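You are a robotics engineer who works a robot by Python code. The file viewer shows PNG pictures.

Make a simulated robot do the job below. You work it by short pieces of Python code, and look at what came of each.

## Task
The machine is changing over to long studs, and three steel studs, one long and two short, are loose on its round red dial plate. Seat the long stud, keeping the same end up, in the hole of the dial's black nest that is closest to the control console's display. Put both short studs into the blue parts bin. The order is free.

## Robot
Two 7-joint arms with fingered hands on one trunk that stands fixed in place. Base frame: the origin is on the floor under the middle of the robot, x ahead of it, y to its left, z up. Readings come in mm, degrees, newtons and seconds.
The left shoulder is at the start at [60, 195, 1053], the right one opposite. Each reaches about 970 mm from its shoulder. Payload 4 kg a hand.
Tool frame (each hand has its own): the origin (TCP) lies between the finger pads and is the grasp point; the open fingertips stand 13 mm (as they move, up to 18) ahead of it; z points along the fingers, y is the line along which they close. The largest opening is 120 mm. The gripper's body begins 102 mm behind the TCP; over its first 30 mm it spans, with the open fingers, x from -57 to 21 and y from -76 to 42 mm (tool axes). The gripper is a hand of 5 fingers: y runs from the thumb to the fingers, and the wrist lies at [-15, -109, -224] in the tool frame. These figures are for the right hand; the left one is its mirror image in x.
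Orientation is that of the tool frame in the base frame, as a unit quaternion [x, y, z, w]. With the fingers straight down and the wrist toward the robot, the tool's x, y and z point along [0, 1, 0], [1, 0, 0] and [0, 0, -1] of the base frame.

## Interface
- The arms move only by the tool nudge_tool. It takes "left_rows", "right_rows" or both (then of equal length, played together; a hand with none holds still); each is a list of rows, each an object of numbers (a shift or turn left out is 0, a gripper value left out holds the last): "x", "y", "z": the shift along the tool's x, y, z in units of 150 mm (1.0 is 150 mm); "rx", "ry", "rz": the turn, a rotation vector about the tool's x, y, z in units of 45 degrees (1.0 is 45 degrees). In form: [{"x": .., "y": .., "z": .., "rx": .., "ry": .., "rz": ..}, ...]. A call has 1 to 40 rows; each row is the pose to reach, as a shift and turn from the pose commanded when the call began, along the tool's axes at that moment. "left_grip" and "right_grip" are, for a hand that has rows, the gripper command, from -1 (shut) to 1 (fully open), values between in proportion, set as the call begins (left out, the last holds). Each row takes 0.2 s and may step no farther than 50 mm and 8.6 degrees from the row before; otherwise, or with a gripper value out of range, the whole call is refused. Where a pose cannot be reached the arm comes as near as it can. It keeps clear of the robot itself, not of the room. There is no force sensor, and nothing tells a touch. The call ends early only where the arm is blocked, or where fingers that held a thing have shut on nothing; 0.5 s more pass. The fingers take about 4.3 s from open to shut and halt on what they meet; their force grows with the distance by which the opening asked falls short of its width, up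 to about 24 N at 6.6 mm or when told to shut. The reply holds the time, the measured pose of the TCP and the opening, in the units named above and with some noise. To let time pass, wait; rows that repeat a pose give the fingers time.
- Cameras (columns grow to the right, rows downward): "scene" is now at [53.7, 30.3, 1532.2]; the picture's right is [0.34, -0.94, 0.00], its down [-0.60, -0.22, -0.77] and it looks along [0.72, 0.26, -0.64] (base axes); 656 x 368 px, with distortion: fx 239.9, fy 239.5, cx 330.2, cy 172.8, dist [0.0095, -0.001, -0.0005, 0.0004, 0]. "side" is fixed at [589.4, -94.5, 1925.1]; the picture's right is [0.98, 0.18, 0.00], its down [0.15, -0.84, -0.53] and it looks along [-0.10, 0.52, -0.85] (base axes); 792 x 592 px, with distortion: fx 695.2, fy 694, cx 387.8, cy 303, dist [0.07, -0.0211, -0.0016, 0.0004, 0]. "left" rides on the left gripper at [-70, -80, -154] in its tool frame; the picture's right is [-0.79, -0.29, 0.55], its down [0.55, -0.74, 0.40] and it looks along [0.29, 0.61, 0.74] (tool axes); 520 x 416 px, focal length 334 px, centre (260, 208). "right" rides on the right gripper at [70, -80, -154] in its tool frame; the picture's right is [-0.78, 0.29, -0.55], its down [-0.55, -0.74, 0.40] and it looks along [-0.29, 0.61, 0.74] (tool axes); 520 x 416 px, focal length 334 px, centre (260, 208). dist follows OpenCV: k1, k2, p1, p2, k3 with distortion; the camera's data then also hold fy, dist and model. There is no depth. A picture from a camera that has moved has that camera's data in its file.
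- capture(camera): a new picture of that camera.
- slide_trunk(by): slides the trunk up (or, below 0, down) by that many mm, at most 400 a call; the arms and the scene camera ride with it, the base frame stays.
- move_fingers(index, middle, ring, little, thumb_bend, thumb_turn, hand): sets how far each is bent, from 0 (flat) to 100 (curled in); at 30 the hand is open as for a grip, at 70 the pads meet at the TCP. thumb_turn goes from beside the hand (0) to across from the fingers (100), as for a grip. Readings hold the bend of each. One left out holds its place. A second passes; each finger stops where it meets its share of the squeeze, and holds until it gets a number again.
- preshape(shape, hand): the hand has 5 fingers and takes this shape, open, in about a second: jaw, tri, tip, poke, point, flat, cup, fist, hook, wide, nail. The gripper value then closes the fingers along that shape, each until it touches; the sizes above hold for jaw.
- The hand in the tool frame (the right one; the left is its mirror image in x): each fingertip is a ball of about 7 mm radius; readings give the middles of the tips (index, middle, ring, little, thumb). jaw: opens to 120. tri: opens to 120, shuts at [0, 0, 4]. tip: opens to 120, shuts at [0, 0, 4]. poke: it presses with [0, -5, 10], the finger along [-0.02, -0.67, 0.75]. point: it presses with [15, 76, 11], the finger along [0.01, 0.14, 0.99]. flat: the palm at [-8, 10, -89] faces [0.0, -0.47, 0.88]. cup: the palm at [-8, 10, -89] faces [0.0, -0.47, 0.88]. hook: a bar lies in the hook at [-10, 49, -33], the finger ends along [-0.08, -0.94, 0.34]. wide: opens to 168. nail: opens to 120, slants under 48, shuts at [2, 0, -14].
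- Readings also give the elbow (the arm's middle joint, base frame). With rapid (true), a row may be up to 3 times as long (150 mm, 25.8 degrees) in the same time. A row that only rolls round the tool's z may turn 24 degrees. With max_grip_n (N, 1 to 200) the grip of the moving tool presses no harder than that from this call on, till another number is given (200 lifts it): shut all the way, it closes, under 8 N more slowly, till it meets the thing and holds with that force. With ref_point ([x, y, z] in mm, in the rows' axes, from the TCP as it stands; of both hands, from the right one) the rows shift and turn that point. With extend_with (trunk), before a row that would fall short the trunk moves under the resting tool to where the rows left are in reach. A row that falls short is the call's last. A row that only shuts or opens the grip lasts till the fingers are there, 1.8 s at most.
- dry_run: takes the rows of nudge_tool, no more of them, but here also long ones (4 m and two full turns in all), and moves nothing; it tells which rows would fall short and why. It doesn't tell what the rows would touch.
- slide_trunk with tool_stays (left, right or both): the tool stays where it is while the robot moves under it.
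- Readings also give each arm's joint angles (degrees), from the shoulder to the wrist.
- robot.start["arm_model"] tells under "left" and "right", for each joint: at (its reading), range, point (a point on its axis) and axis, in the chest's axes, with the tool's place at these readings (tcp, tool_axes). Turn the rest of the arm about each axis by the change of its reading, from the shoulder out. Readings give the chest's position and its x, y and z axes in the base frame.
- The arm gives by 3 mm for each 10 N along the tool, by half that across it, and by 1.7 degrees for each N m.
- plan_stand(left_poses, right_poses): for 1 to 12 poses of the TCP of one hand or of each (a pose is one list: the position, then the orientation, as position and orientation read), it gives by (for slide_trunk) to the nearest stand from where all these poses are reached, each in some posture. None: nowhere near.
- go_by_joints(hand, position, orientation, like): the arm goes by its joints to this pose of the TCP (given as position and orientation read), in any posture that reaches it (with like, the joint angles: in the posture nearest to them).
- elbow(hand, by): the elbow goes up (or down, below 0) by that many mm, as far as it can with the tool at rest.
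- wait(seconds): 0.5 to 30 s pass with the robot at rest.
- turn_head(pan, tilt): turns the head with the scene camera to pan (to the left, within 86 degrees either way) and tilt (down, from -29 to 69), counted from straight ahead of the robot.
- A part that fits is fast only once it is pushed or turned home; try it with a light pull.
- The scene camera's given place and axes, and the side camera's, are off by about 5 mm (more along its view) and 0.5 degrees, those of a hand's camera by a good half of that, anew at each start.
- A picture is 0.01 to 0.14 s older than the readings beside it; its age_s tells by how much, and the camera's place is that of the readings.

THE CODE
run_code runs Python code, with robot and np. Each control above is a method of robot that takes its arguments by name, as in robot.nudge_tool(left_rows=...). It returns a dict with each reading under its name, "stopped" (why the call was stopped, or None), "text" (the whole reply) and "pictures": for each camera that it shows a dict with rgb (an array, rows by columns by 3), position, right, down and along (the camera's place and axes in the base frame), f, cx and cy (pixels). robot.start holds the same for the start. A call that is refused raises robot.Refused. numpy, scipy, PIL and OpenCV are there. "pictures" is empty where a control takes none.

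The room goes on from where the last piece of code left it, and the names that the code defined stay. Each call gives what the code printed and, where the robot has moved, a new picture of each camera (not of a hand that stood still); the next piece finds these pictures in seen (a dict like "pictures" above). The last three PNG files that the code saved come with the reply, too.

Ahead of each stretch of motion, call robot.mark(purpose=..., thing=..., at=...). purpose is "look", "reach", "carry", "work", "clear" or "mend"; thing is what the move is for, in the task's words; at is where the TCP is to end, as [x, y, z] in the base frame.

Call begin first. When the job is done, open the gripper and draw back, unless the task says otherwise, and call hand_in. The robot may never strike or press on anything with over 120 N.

Request:
begin()

```text
The code runs in /workdir/runs/start0.
time: 0.0
left_position: [289.8, 439.1, 1192.8]
left_orientation: [0.707, 0.707, 0.0, 0.0]
left_grip_width: 119.9
left_shape: jaw
left_bend: [30.0, 30.0, 30.0, 30.0, 30.0, 97.0]
left_fingertips: [[-6.5, 66.9, 5.0], [11.0, 67.2, 4.4], [28.2, 67.8, 0.5], [43.6, 68.8, -18.1], [0.9, -66.4, 1.4]]
left_joint angles: [23.7, -35.9, 0.6, 112.0, -0.7, 62.5, -29.7]
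left_elbow: [-100.4, 232.3, 1363.7]
right_position: [576.8, -192.8, 1190.8]
right_orientation: [0.707, 0.707, 0.001, 0.0]
right_grip_width: 119.8
right_shape: jaw
right_bend: [30.0, 30.0, 30.0, 30.0, 30.0, 97.0]
right_fingertips: [[6.3, 66.5, 5.0], [-11.5, 66.7, 4.7], [-27.6, 68.2, -0.3], [-43.0, 68.7, -18.1], [0.2, -66.2, 2.4]]
right_joint angles: [-20.4, 3.2, 1.8, 99.7, -37.5, 52.4, 32.2]
right_elbow: [113.8, -295.3, 1387.7]
trunk travel left (down, up): [-475.0, 115.0]
chest position: [-0.3, 0.5, 1052.1]
chest axes: [[1.0, 0.0, -0.0006], [0.0, 1.0, -0.0003], [0.0006, 0.0003, 1.0]]
head pan, tilt: [19.8, 39.7]
at 0 s; pictures: scene, right, left, side
```

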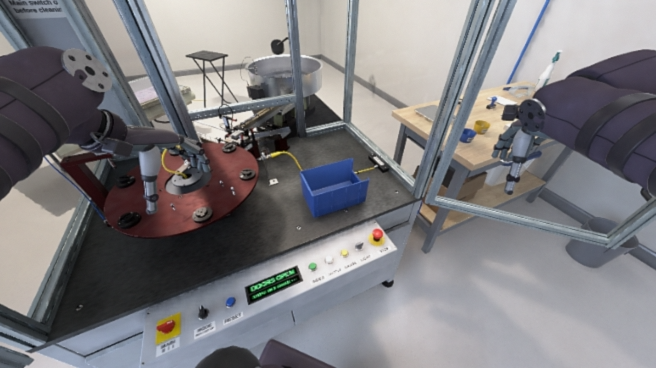

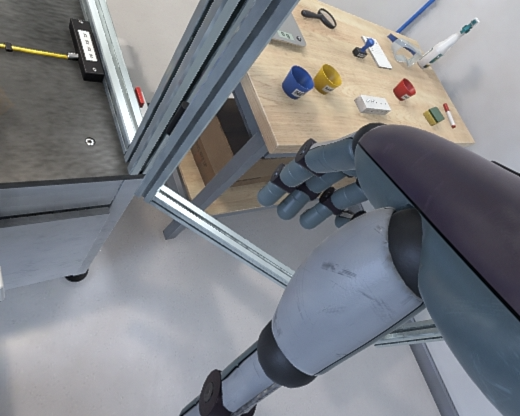

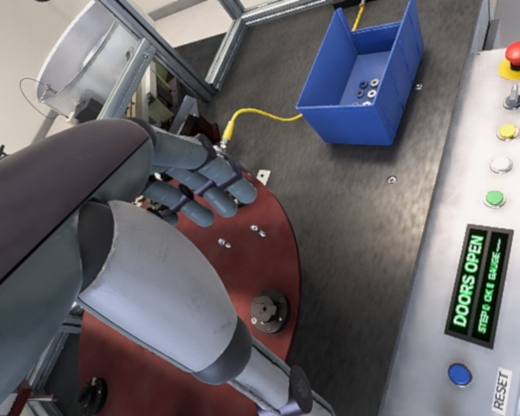

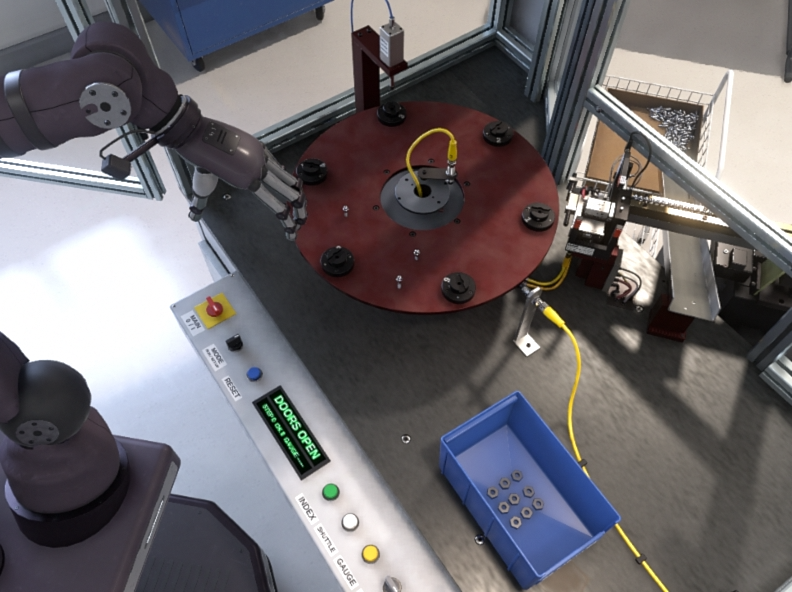

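```python
import numpy as np, cv2
from PIL import Image
S=robot.start
print(S.keys())
for k,p in S['pictures'].items():
    print(k,{a:(b if a!='rgb' else b.shape) for a,b in p.items()})
print(S['arm_model'])
def crop(p,x0,y0,x1,y1,s,name):
    im=Image.fromarray(p['rgb'][y0:y1,x0:x1]).resize(((x1-x0)*s,(y1-y0)*s),Image.BICUBIC); im.save(name)
P=S['pictures']
crop(P['side'],290,170,490,320,6,'a.png')
crop(P['left'],190,190,330,350,6,'b.png')
crop(P['scene'],100,130,280,250,6,'c.png')
```

```text
dict_keys(['stopped', 'text', 'time', 'left_position', 'left_orientation', 'left_grip_width', 'left_shape', 'left_bend', 'left_fingertips', 'left_joint angles', 'left_elbow', 'right_position', 'right_orientation', 'right_grip_width', 'right_shape', 'right_bend', 'right_fingertips', 'right_joint angles', 'right_elbow', 'trunk travel left (down, up)', 'chest position', 'chest axes', 'head pan, tilt', 'pictures', 'arm_model'])
scene {'position': array([  53.7,   30.3, 1532.2]), 'right': array([ 3.388e-01, -9.409e-01,  1.000e-04]), 'down': array([-0.6013, -0.2166, -0.7691]), 'along': array([ 0.7237,  0.2605, -0.6391]), 'f': 239.9, 'cx': 330.2, 'cy': 172.8, 'fy': 239.5, 'dist': array([ 0.0095, -0.001 , -0.0005,  0.0004,  0.    ]), 'model': 'radial', 'age_s': 0.034, 'rgb': (368, 656, 3)}
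right {'position': array([ 497.4, -124. , 1344.7]), 'right': array([ 0.2922, -0.7848,  0.5465]), 'down': array([-0.7353, -0.5498, -0.3964]), 'along': array([ 0.6115, -0.2861, -0.7377]), 'f': 333.7, 'cx': 260.0, 'cy': 208.0, 'age_s': 0.033, 'rgb': (416, 520, 3)}
left {'position': array([ 209.7,  368.4, 1346.3]), 'right': array([-0.2903, -0.7854, -0.5467]), 'down': array([-0.735 ,  0.5489, -0.3982]), 'along': array([ 0.6128,  0.2863, -0.7366]), 'f': 333.7, 'cx': 260.0, 'cy': 208.0, 'age_s': 0.032, 'rgb': (416, 520, 3)}
side {'position': array([ 589.4,  -94.5, 1925.1]), 'right': array([0.9833, 0.1819, 0.    ]), 'down': array([ 0.1546, -0.8357, -0.5269]), 'along': array([-0.0959,  0.5181, -0.8499]), 'f': 695.2, 'cx': 387.8, 'cy': 303.0, 'fy': 694.0, 'dist': array([ 0.07  , -0.0211, -0.0016,  0.0004,  0.    ]), 'model': 'radial', 'age_s': 0.054, 'rgb': (592, 792, 3)}
{'left': {'at': [23.66, -35.86, 0.61, 111.96, -0.66, 62.52, -29.72], 'range': [[-129.0, 129.0], [-84.0, 118.0], [-147.0, 147.0], [2.0, 147.0], [-164.0, 164.0], [-115.0, 115.0], [-172.0, 172.0]], 'point': [[59.5, 137.4, -155.8], [59.4, 194.3, 0.4], [2.6, 200.3, 89.3], [-101.7, 233.1, 313.6], [-8.9, 291.8, 360.0], [180.2, 454.0, 363.7], [222.4, 454.0, 307.9]], 'axis': [[-0.0005, 0.3426, 0.9395], [-0.4012, 0.8605, -0.3141], [0.5371, -0.0568, -0.8416], [-0.3933, 0.8658, -0.3094], [-0.893, -0.4399, -0.0958], [-0.3958, 0.8685, -0.2984], [-0.6024, -0.0002, 0.7982]], 'slides': [False, False, False, False, False, False, False], 'tcp': [289.0, 439.0, 140.1], 'tool_axes': [[-0.0001, 1.0, 0.0002], [1.0, 0.0001, 0.0007], [0.0007, 0.0002, -1.0]]}, 'right': {'at': [-20.44, 3.2, 1.77, 99.7, -37.47, 52.45, 32.24], 'range': [[-129.0, 129.0], [-84.0, 118.0], [-147.0, 147.0], [2.0, 147.0], [-164.0, 164.0], [-115.0, 115.0], [-172.0,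 172.0]], 'point': [[59.5, -137.9, -155.8], [59.4, -194.9, 0.3], [64.9, -229.2, 100.1], [112.4, -295.1, 336.0], [222.4, -256.9, 362.2], [467.0, -210.0, 363.1], [509.2, -210.0, 307.2]], 'axis': [[0.0005, 0.3432, -0.9393], [-0.3495, 0.8801, 0.3214], [0.0517, -0.3243, 0.9445], [-0.3782, 0.869, 0.3191], [0.9024, 0.423, -0.0826], [-0.426, 0.8459, -0.321], [0.6022, 0.0003, -0.7983]], 'slides': [False, False, False, False, False, False, False], 'tcp': [575.8, -195.0, 139.5], 'tool_axes': [[-0.0001, 1.0, 0.0003], [1.0, 0.0001, 0.0005], [0.0005, 0.0003, -1.0]]}}
at 0 s; pictures: a.png, b.png, c.png
```

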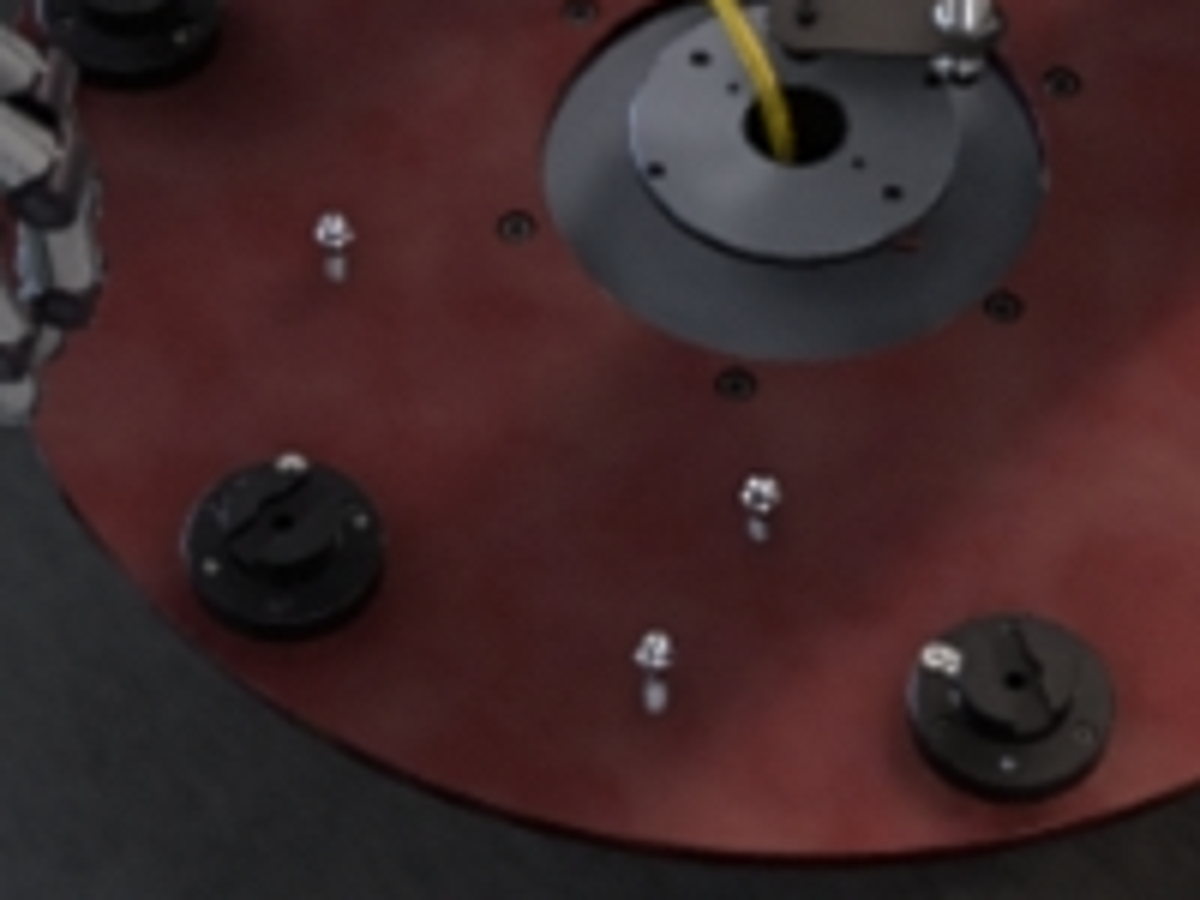

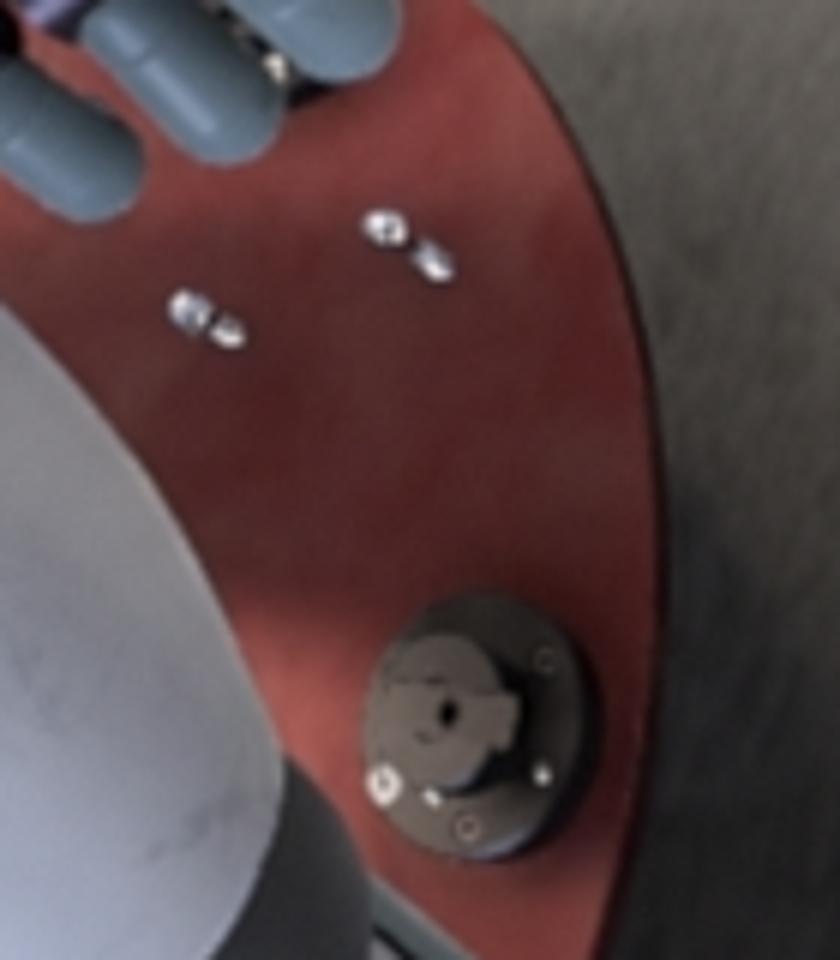

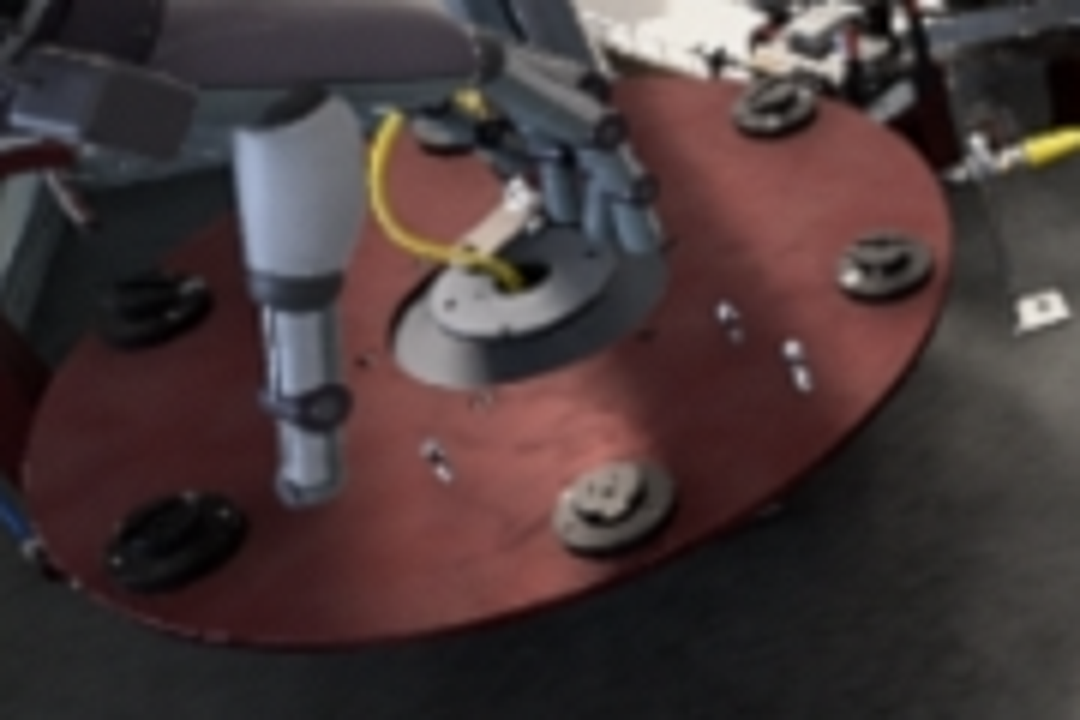

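```python
from scipy.spatial.transform import Rotation as Rot
def cap(cam,n=1):
    ims=[];pos=[];ax=[]
    for i in range(n):
        r=robot.capture(camera=cam); p=r['pictures'][cam]; ims.append(p['rgb'].astype(float)); pos.append(p['position']); ax.append([p['right'],p['down'],p['along']])
    p=dict(p); p['rgbf']=np.mean(ims,0); p['rgb']=np.clip(p['rgbf'].round(),0,255).astype(np.uint8)
    p['position']=np.mean(pos,0); a=np.mean(ax,0); p['right'],p['down'],p['along']=a
    return p
def KD(p):
    K=np.array([[p['f'],0,p['cx']],[0,p.get('fy',p['f']),p['cy']],[0,0,1.]]); D=np.array(p.get('dist',np.zeros(5)),float); return K,D
def ray(p,u,v):
    K,D=KD(p); x,y=cv2.undistortPoints(np.array([[[u,v]]],float),K,D)[0,0]
    d=x*np.array(p['right'])+y*np.array(p['down'])+np.array(p['along']); return np.array(p['position'],float),d/np.linalg.norm(d)
def proj(p,X):
    X=np.atleast_2d(np.array(X,float)); K,D=KD(p); R=np.array([p['right'],p['down'],p['along']]); c=(X-p['position'])@R.T
    return cv2.projectPoints(c,np.zeros(3),np.zeros(3),K,D)[0][:,0]
def onz(p,u,v,z):
    o,d=ray(p,u,v); return o+d*(z-o[2])/d[2]
def tri(obs):
    A=np.zeros((3,3));b=np.zeros(3);rs=[ray(*o) for o in obs]
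    for o,d in rs:
        M=np.eye(3)-np.outer(d,d);A+=M;b+=M@o
    X=np.linalg.solve(A,b); return X,[round(float(np.linalg.norm(np.cross(X-o,d))),1) for o,d in rs]
np.set_printoptions(precision=2,suppress=True,linewidth=150)
A0={c:cap(c,10) for c in ['side','scene','left']}
def sheet(items,name,s=14,gam=1.0):
    ims=[]
    for p,u,v,h in items:
        a=p.get('rgbf',p['rgb'])[v-h:v+h,u-h:u+h].astype(np.float32)
        a=255*(np.clip(a,0,255)/255)**gam
        a=cv2.resize(a,None,fx=s,fy=s,interpolation=cv2.INTER_CUBIC); ims.append(np.clip(a,0,255).astype(np.uint8))
    Image.fromarray(np.hstack(ims)).save(name)
sheet([(A0['side'],346,211,14),(A0['side'],416,255,14),(A0['side'],399,282,14)],'a.png',s=16,gam=.7)
sheet([(A0['left'],224,243,14),(A0['left'],258,231,14)],'b.png',s=20,gam=.7)
sheet([(A0['left'],270,311,28),(A0['side'],337,261,28)],'c.png',s=12,gam=.55)
```

```text
at 0 s; pictures: a.png, b.png, c.png
```

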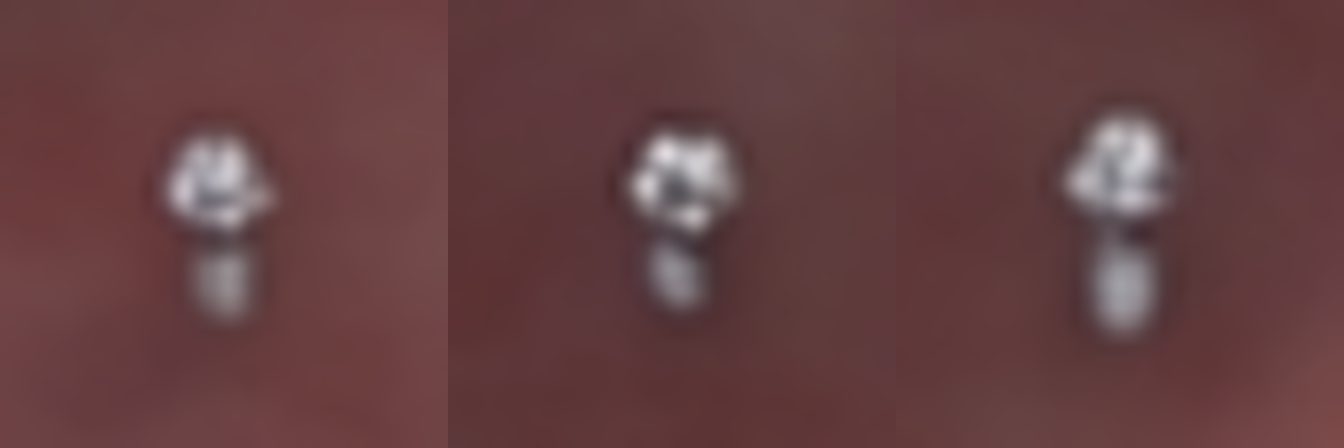

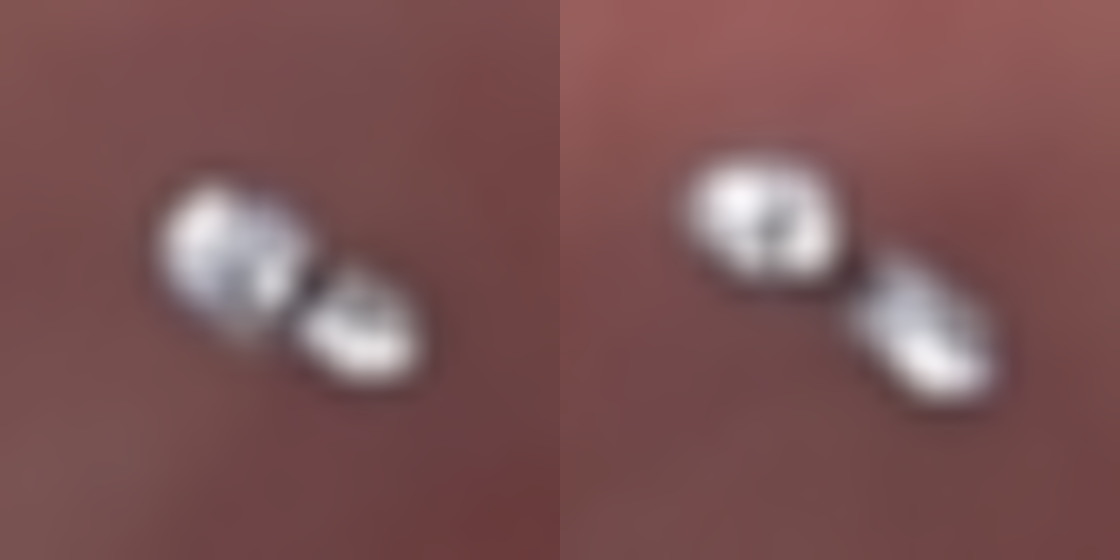

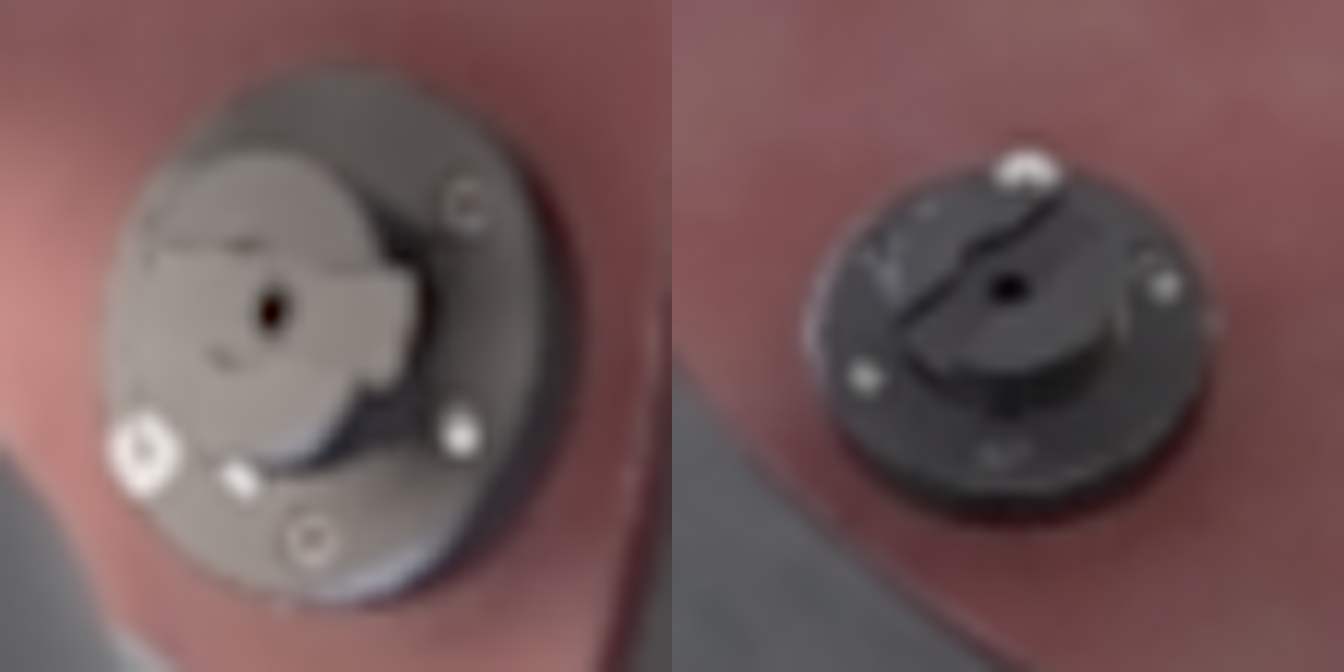

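```python
sd,lf,sc=A0['side'],A0['left'],A0['scene']
pts={
'hole':[(sd,337-28+(1008-672)/12,261-28+288/12),(lf,270-28+271/12,311-28+311/12),(sc,100+609/6,130+493/6)],
'L_base':[(sd,385+(1124-896)/16,268+312/16),(lf,244+(950-560)/20,217+362/20),(sc,100+803/6,130+385/6)],
'L_top':[(sd,385+(1124-896)/16,268+138/16),(lf,244+(730-560)/20,217+200/20),(sc,100+791/6,130+345/6)],
'S1_base':[(sd,402+(677-448)/16,241+290/16),(lf,210+378/20,229+342/20),(sc,100+737/6,130+337/6)],
'S1_top':[(sd,402+(685-448)/16,241+155/16),(lf,210+195/20,229+230/20),(sc,100+724/6,130+309/6)],
'S2_base':[(sd,332+224/16,197+298/16),(sc,100+445/6,130+475/6)],
'S2_top':[(sd,332+215/16,197+155/16),(sc,100+430/6,130+447/6)],
'pinA':[(sd,309+(866-672)/12,233+377/12),(lf,242+460/12,283+435/12)],
'hole2':[(sd,290+1015/6,170+680/6),(sc,100+882/6,130+248/6)],
'disp':[(sd,291,432),(lf,479,285),(sc,274,284)],
'green':[(sd,331,492),(lf,495,198),(sc,313,266)],
'blue':[(sd,254.5,373.5),(lf,459,374),(sc,230,301)],
'screw':[(sd,406,438.5),(lf,392,180),(sc,299,228)],
'binA':[(sd,441,437),(lf,298,108),(sc,300,172)],
'binA2':[(sd,519,392),(lf,298,108),(sc,300,172)],
'binB':[(sd,441,437),(lf,379,107),(sc,312,194)],
'binC':[(sd,620,519),(sc,352,165)],
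'binD':[(sd,533,584),(sc,369,181)],
}
W={}
for k,o in pts.items():
    X,r=tri(o); W[k]=X; print(k,X,r, tri(o[:2]))
```

```text
hole [379.54 563.12 969.1 ] [1.2, 2.0, 2.4] (array([379.99, 563.41, 966.32]), [0.9, 0.9])
L_base [491.65 534.69 950.8 ] [1.8, 1.6, 3.0] (array([492.44, 534.37, 948.26]), [0.2, 0.2])
L_top [491.38 533.21 983.42] [0.9, 1.9, 2.2] (array([491.99, 532.87, 981.83]), [0.9, 0.9])
S1_base [510.91 596.83 951.61] [1.6, 0.9, 2.1] (array([511.33, 597.13, 949.3 ]), [0.4, 0.4])
S1_top [510.71 596.54 975.54] [1.2, 1.0, 2.1] (array([511.36, 595.85, 974.89]), [0.0, 0.0])
S2_base [371.23 670.4  950.78] [3.1, 3.1] (array([371.23, 670.4 , 950.78]), [3.1, 3.1])
S2_top [371.53 670.88 972.86] [1.7, 1.7] (array([371.53, 670.88, 972.86]), [1.7, 1.7])
pinA [361.4  551.51 956.26] [1.0, 1.0] (array([361.4 , 551.51, 956.26]), [1.0, 1.0])
hole2 [589.73 545.47 974.13] [1.5, 1.5] (array([589.73, 545.47, 974.13]), [1.5, 1.5])
disp [336.42 320.7  762.56] [3.0, 3.6, 3.3] (array([336.72, 319.5 , 758.67]), [2.7, 2.7])
green [431.78 225.32 774.52] [2.5, 2.8, 2.7] (array([432.73, 224.2 , 775.55]), [2.2, 2.2])
blue [244.32 413.27 775.1 ] [3.4, 3.8, 4.4] (array([245.39, 411.71, 773.24]), [2.8, 2.8])
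screw [540.88 328.59 800.85] [2.0, 2.1, 2.1] (array([541.34, 328.01, 803.3 ]), [1.6, 1.6])
binA [611.83 336.09 991.07] [63.3, 49.9, 18.1] (array([613.24, 335.18, 971.36]), [55.8, 55.8])
binA2 [706.79 390.81 924.56] [1.4, 2.3, 2.2] (array([707.49, 389.77, 924.58]), [1.5, 1.5])
binB [595.06 290.85 931.24] [4.2, 9.7, 6.0] (array([595.47, 289.85, 924.39]), [6.3, 6.3])
binC [872.38 228.83 884.79] [6.3, 6.3] (array([872.38, 228.83, 884.79]), [6.3, 6.3])
binD [749.7  119.09 920.05] [4.1, 4.1] (array([749.7 , 119.09, 920.05]), [4.1, 4.1])
at 0 s; pictures: none, as the robot has not moved
```

```python
r=robot.capture(camera='left'); print(r.keys()); print(r['text'])
ps=np.array([robot.capture(camera='left')['pictures']['left']['position'] for i in range(10)]); print(ps.mean(0),ps.std(0))
crop(sd,420,380,640,592,5,'a.png')
crop(lf,280,0,440,160,6,'b.png')
crop(sd,90,70,480,270,3,'c.png')
for n,(u,v,z) in dict(hub=(423,199,950),hubedge=(423,230,950),hubtop=(422,191,975),b1=(441,437,924),b2=(519,392,924),b3=(620,519,924),b4=(533,584,924),nuts=(514,499,810)).items(): print(n,onz(sd,u,v,z))
```

```text
dict_keys(['stopped', 'text', 'taken', 'pictures'])
taken
[ 209.7  368.4 1346.3] [0. 0. 0.]
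hub [501.72 730.21 950.  ]
hubedge [512.8  660.32 950.  ]
hubtop [499.32 726.96 975.  ]
b1 [598.8  295.82 924.  ]
b2 [708.15 391.62 924.  ]
b3 [862.34 223.   924.  ]
b4 [748.7  114.11 924.  ]
nuts [728.82 259.   810.  ]
at 0 s; pictures: a.png, b.png, c.png
```

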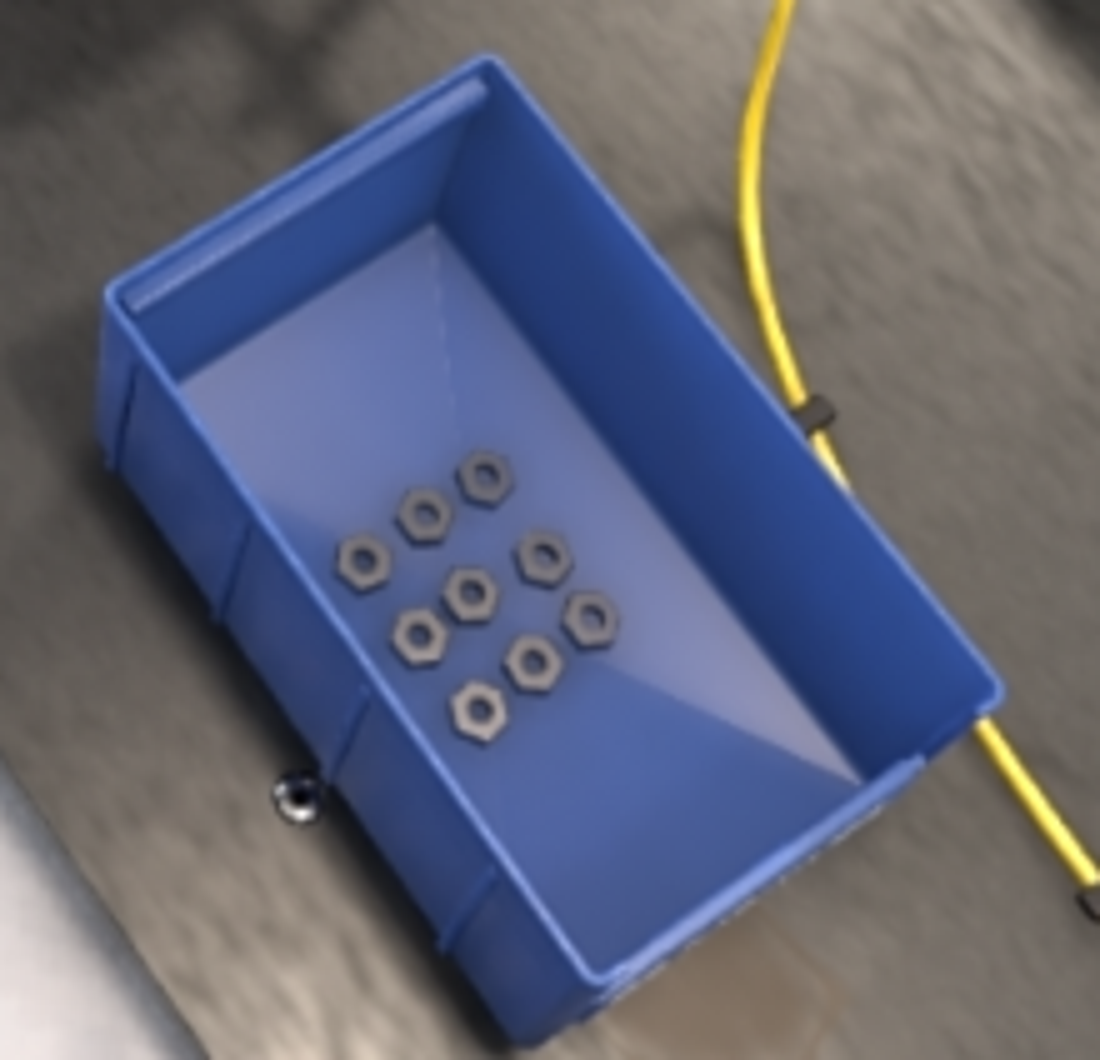

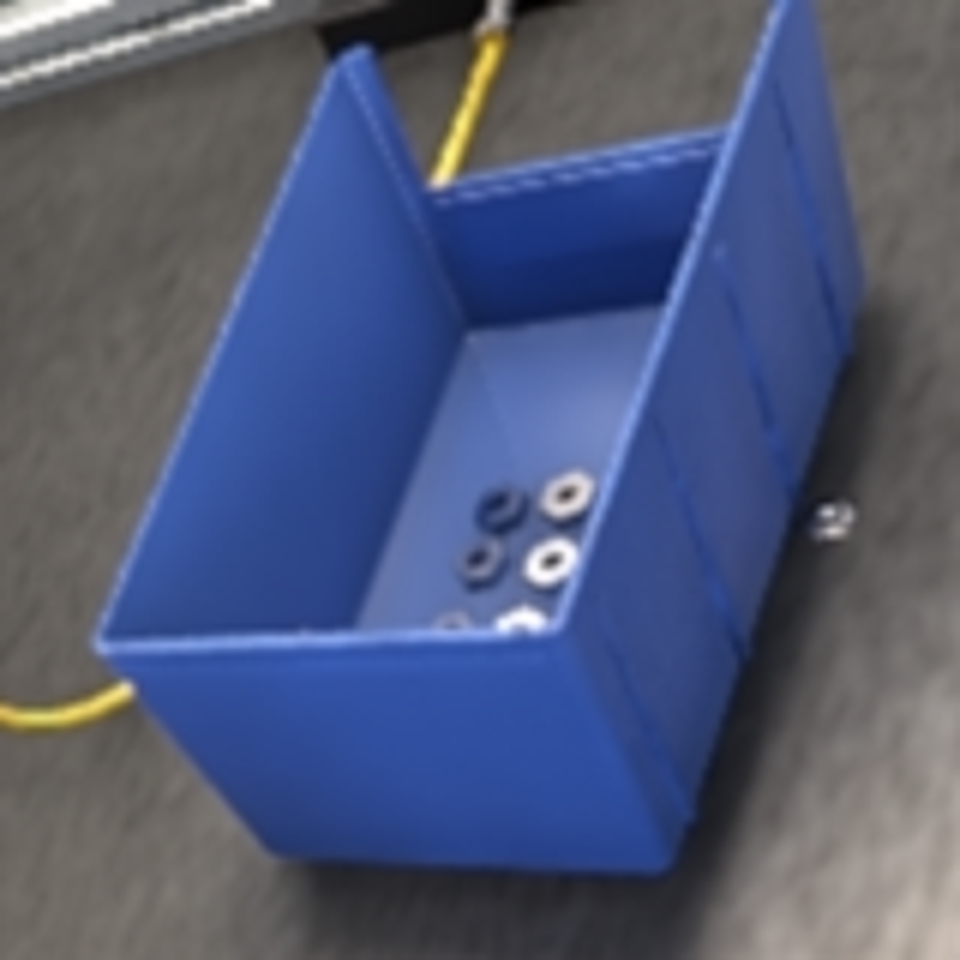

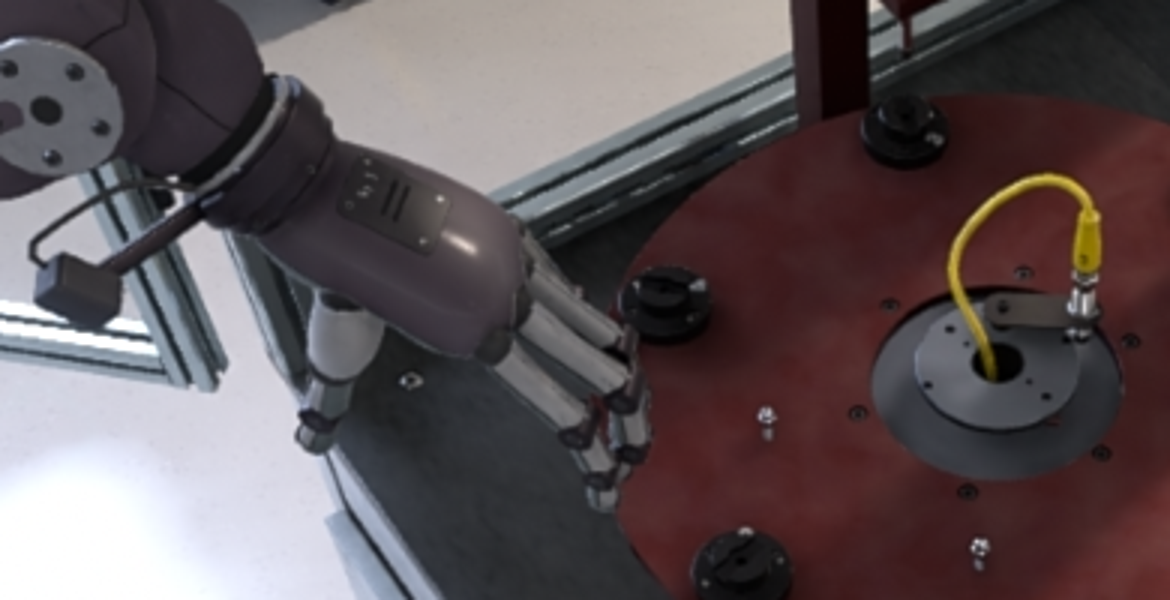

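```python
for n,(u,v,z) in dict(cornerFL=(196,222,802),screwFL=(227,197,802),rail1=(270,152,802),rail2=(495,47,802),door=(160,198,830),door2=(0,178,830),edge1=(240,275,802),edge2=(455,588,802)).items(): print(n,onz(sd,u,v,z))
for n,(u,v,z) in dict(cornerFL=(45,342,802),screwFL=(79,307,802),cornerFR=(418,200,802)).items(): print(n,onz(sc,u,v,z))
print(tri([(sd,452,142),(sc,100+470/6,130+100/6)]))
R0=np.array([[0,1,0],[1,0,0],[0,0,-1.]])
def Ryaw(a): return Rot.from_euler('z',a,degrees=True).as_matrix()@R0
cmd={'p':np.array(S['left_position'],float),'R':R0.copy()}
def mkrows(poses):
    rows=[]
    for p,R in poses:
        d=cmd['R'].T@(np.array(p)-cmd['p'])/150; rv=Rot.from_matrix(cmd['R'].T@R).as_rotvec(degrees=True)/45
        rows.append(dict(x=float(d[0]),y=float(d[1]),z=float(d[2]),rx=float(rv[0]),ry=float(rv[1]),rz=float(rv[2])))
    return rows
for a in [0,-20,-45]:
    r=robot.dry_run(left_rows=mkrows([([371,670,1030],Ryaw(a)),([371,670,970],Ryaw(a)),([371,670,1040],Ryaw(a)),([720,265,1000],Ryaw(-48)),([720,265,840],Ryaw(-48))]))
    print(a,r['text'])
```

```text
cornerFL [ 43.46 709.95 802.  ]
screwFL [ 85.29 785.24 802.  ]
rail1 [139.18 925.1  802.  ]
rail2 [ 585.27 1357.04  802.  ]
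door [-33.42 735.25 830.  ]
door2 [-365.83  723.62  830.  ]
edge1 [168.6  600.83 802.  ]
edge2 [653.76 111.91 802.  ]
cornerFL [ -4.87 784.09 802.  ]
screwFL [ 79.83 794.6  802.  ]
cornerFR [837.11 -78.12 802.  ]
(array([ 539.84,  770.17, 1061.93]), [1.8, 1.8])
0 every row is in reach
left fingertips at the last pose, as now bent (base frame): [[760.0, 211.0, 835.0], [773.0, 223.0, 835.0], [786.0, 234.0, 840.0], [798.0, 243.0, 858.0], [675.0, 315.0, 838.0]]
-20 every row is in reach
left fingertips at the last pose, as now bent (base frame): [[760.0, 211.0, 835.0], [773.0, 223.0, 835.0], [786.0, 234.0, 840.0], [798.0, 243.0, 858.0], [675.0, 315.0, 838.0]]
-45 every row is in reach
left fingertips at the last pose, as now bent (base frame): [[760.0, 211.0, 835.0], [773.0, 223.0, 835.0], [786.0, 234.0, 840.0], [798.0, 243.0, 858.0], [675.0, 315.0, 838.0]]
at 0 s; pictures: scene, side
```

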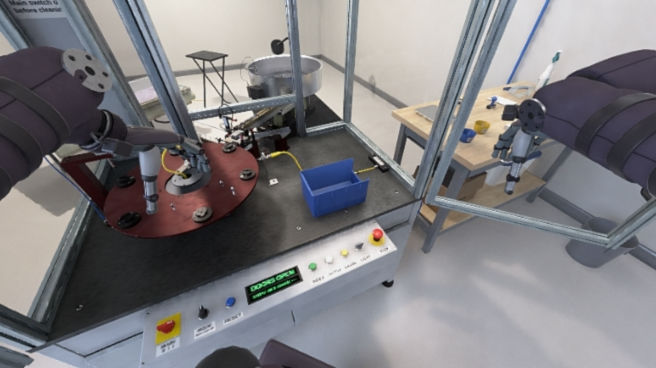

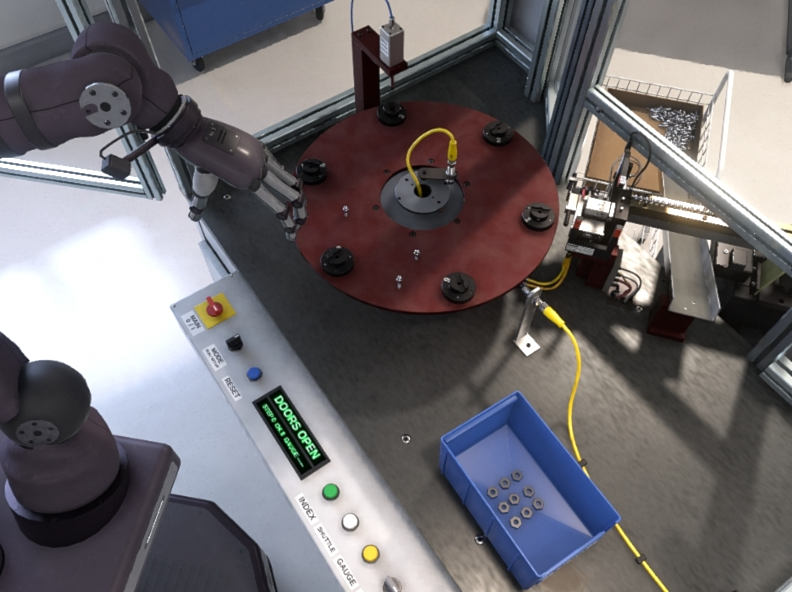

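```python
from scipy.spatial.transform import Slerp
from scipy.interpolate import BSpline
LOG=[]
def show(r):
    for k in ['stopped','time','left_position','left_orientation','left_grip_width','left_bend','left_fingertips','left_joint angles','left_elbow','chest position']: print(k,r.get(k))
def send(poses,w=None,**kw):
    rows=mkrows(poses)
    if w is not None: kw['left_grip']=float(np.clip(w/60-1,-1,1))
    r=robot.nudge_tool(left_rows=rows,**kw)
    cmd['p']=np.array(poses[-1][0],float); cmd['R']=poses[-1][1].copy()
    LOG.append((cmd['p'].copy(),cmd['R'].copy(),r))
    if r['stopped']: print('STOPPED',r['text'])
    return r
def path(way,R1=None,step=38,rnd=40,nmin=2,rot=(0,1)):
    pts=[cmd['p']]+[np.array(w,float) for w in way]
    R1=cmd['R'] if R1 is None else R1
    c=[pts[0]]
    for i in range(1,len(pts)-1):
        a,b,d=pts[i-1],pts[i],pts[i+1]
        la,ld=np.linalg.norm(b-a),np.linalg.norm(d-b)
        ra=min(rnd,la*(0.5 if i>1 else .7)); rd=min(rnd,ld*(0.5 if i<len(pts)-2 else .7))
        s=b+(a-b)/la*ra; e=b+(d-b)/ld*rd
        for t in np.linspace(0,1,20): c.append((1-t)**2*s+2*t*(1-t)*b+t*t*e)
    c.append(pts[-1]); c=np.array(c); L=np.r_[0,np.cumsum(np.linalg.norm(np.diff(c,axis=0),axis=1))]
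    ang=np.degrees(Rot.from_matrix(cmd['R'].T@R1).magnitude())
    n=max(nmin,int(np.ceil(max(L[-1]/step,ang/(rot[1]-rot[0])/7.5)*1.34)))
    t=np.arange(1,n+1)/n; a=.25
    s=np.where(t<a,t*t/(2*a),np.where(t>1-a,(1-a)-(1-t)**2/(2*a),t-a/2))/(1-a)
    sl=Slerp([0,1],Rot.from_matrix([cmd['R'],R1]))
    return [(np.array([np.interp(x*L[-1],L,c[:,k]) for k in range(3)]),sl(float(np.clip((x-rot[0])/(rot[1]-rot[0]),0,1))).as_matrix()) for x in s]
robot.mark(purpose='reach',thing='short stud',at=[371,670,972])
r=robot.preshape(shape='tip',hand='left'); show(r)
r=send(path([[371,670,1025]],Ryaw(0)),w=36); show(r)
```

```text
stopped None
time 0.9
left_position [290.4, 440.3, 1192.1]
left_orientation [0.707, 0.707, 0.0, 0.0]
left_grip_width 120.0
left_bend [30.0, 92.0, 92.0, 92.0, 30.0, 97.0]
left_fingertips [[1.2, 66.9, 4.5], [8.3, -7.4, -53.3], [23.8, -11.0, -59.8], [37.9, -12.1, -66.6], [0.2, -67.8, 0.6]]
left_joint angles [23.7, -35.9, 0.6, 111.9, -0.7, 62.6, -29.7]
left_elbow [-100.4, 232.3, 1363.7]
chest position [-0.5, 0.5, 1052.1]
stopped None
time 4.4
left_position [373.4, 670.2, 1026.3]
left_orientation [0.707, 0.707, -0.001, 0.0]
left_grip_width 35.4
left_bend [58.0, 93.0, 95.0, 96.0, 58.0, 100.0]
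left_fingertips [[-0.3, 24.7, 5.0], [8.9, -7.8, -56.5], [23.7, -10.0, -65.6], [37.4, -10.2, -72.6], [-0.5, -25.5, 4.3]]
left_joint angles [22.2, 10.9, -39.3, 80.7, 34.2, 58.7, -75.3]
left_elbow [137.9, 365.0, 1349.7]
chest position [1.2, 1.2, 1051.7]
at 4 s; pictures: scene, left, side
```

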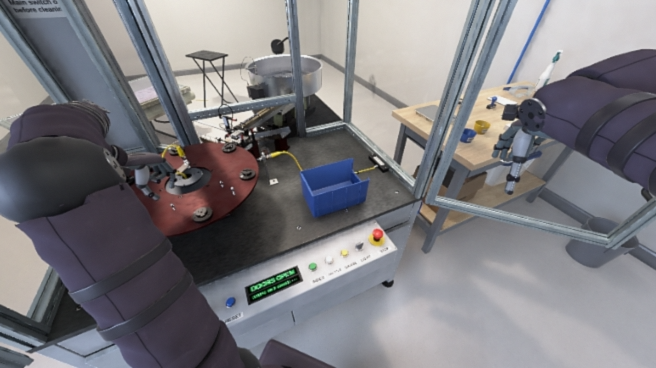

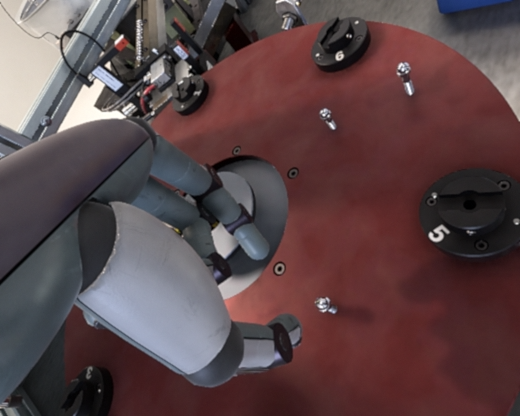

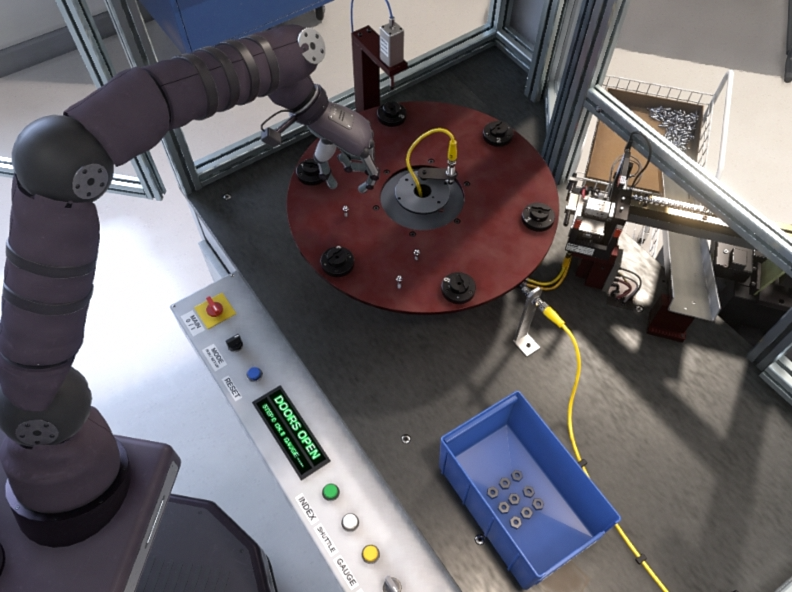

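```python
A1={c:cap(c,8) for c in ['side','scene','left']}
l1=A1['left']; print({k:v for k,v in l1.items() if 'rgb' not in k}); print({k:v for k,v in seen['left'].items() if 'rgb' not in k})
sheet([(l1,326,305,22),(l1,328,119,22),(l1,405,79,22)],'a.png',s=11,gam=.8)
sheet([(l1,468,212,50)],'b.png',s=10,gam=.55)
sheet([(l1,275,285,75)],'c.png',s=7,gam=.8)
```

```text
{'position': array([ 294.1,  601.1, 1179.5]), 'right': array([-0.29, -0.79, -0.55]), 'down': array([-0.74,  0.55, -0.4 ]), 'along': array([ 0.61,  0.29, -0.74]), 'f': 333.7, 'cx': 260.0, 'cy': 208.0, 'age_s': 0.053}
{'position': array([ 294.1,  601.1, 1179.5]), 'right': array([-0.29, -0.79, -0.55]), 'down': array([-0.74,  0.55, -0.4 ]), 'along': array([ 0.61,  0.29, -0.74]), 'f': 333.7, 'cx': 260.0, 'cy': 208.0, 'age_s': 0.053}
at 4 s; pictures: a.png, b.png, c.png
```

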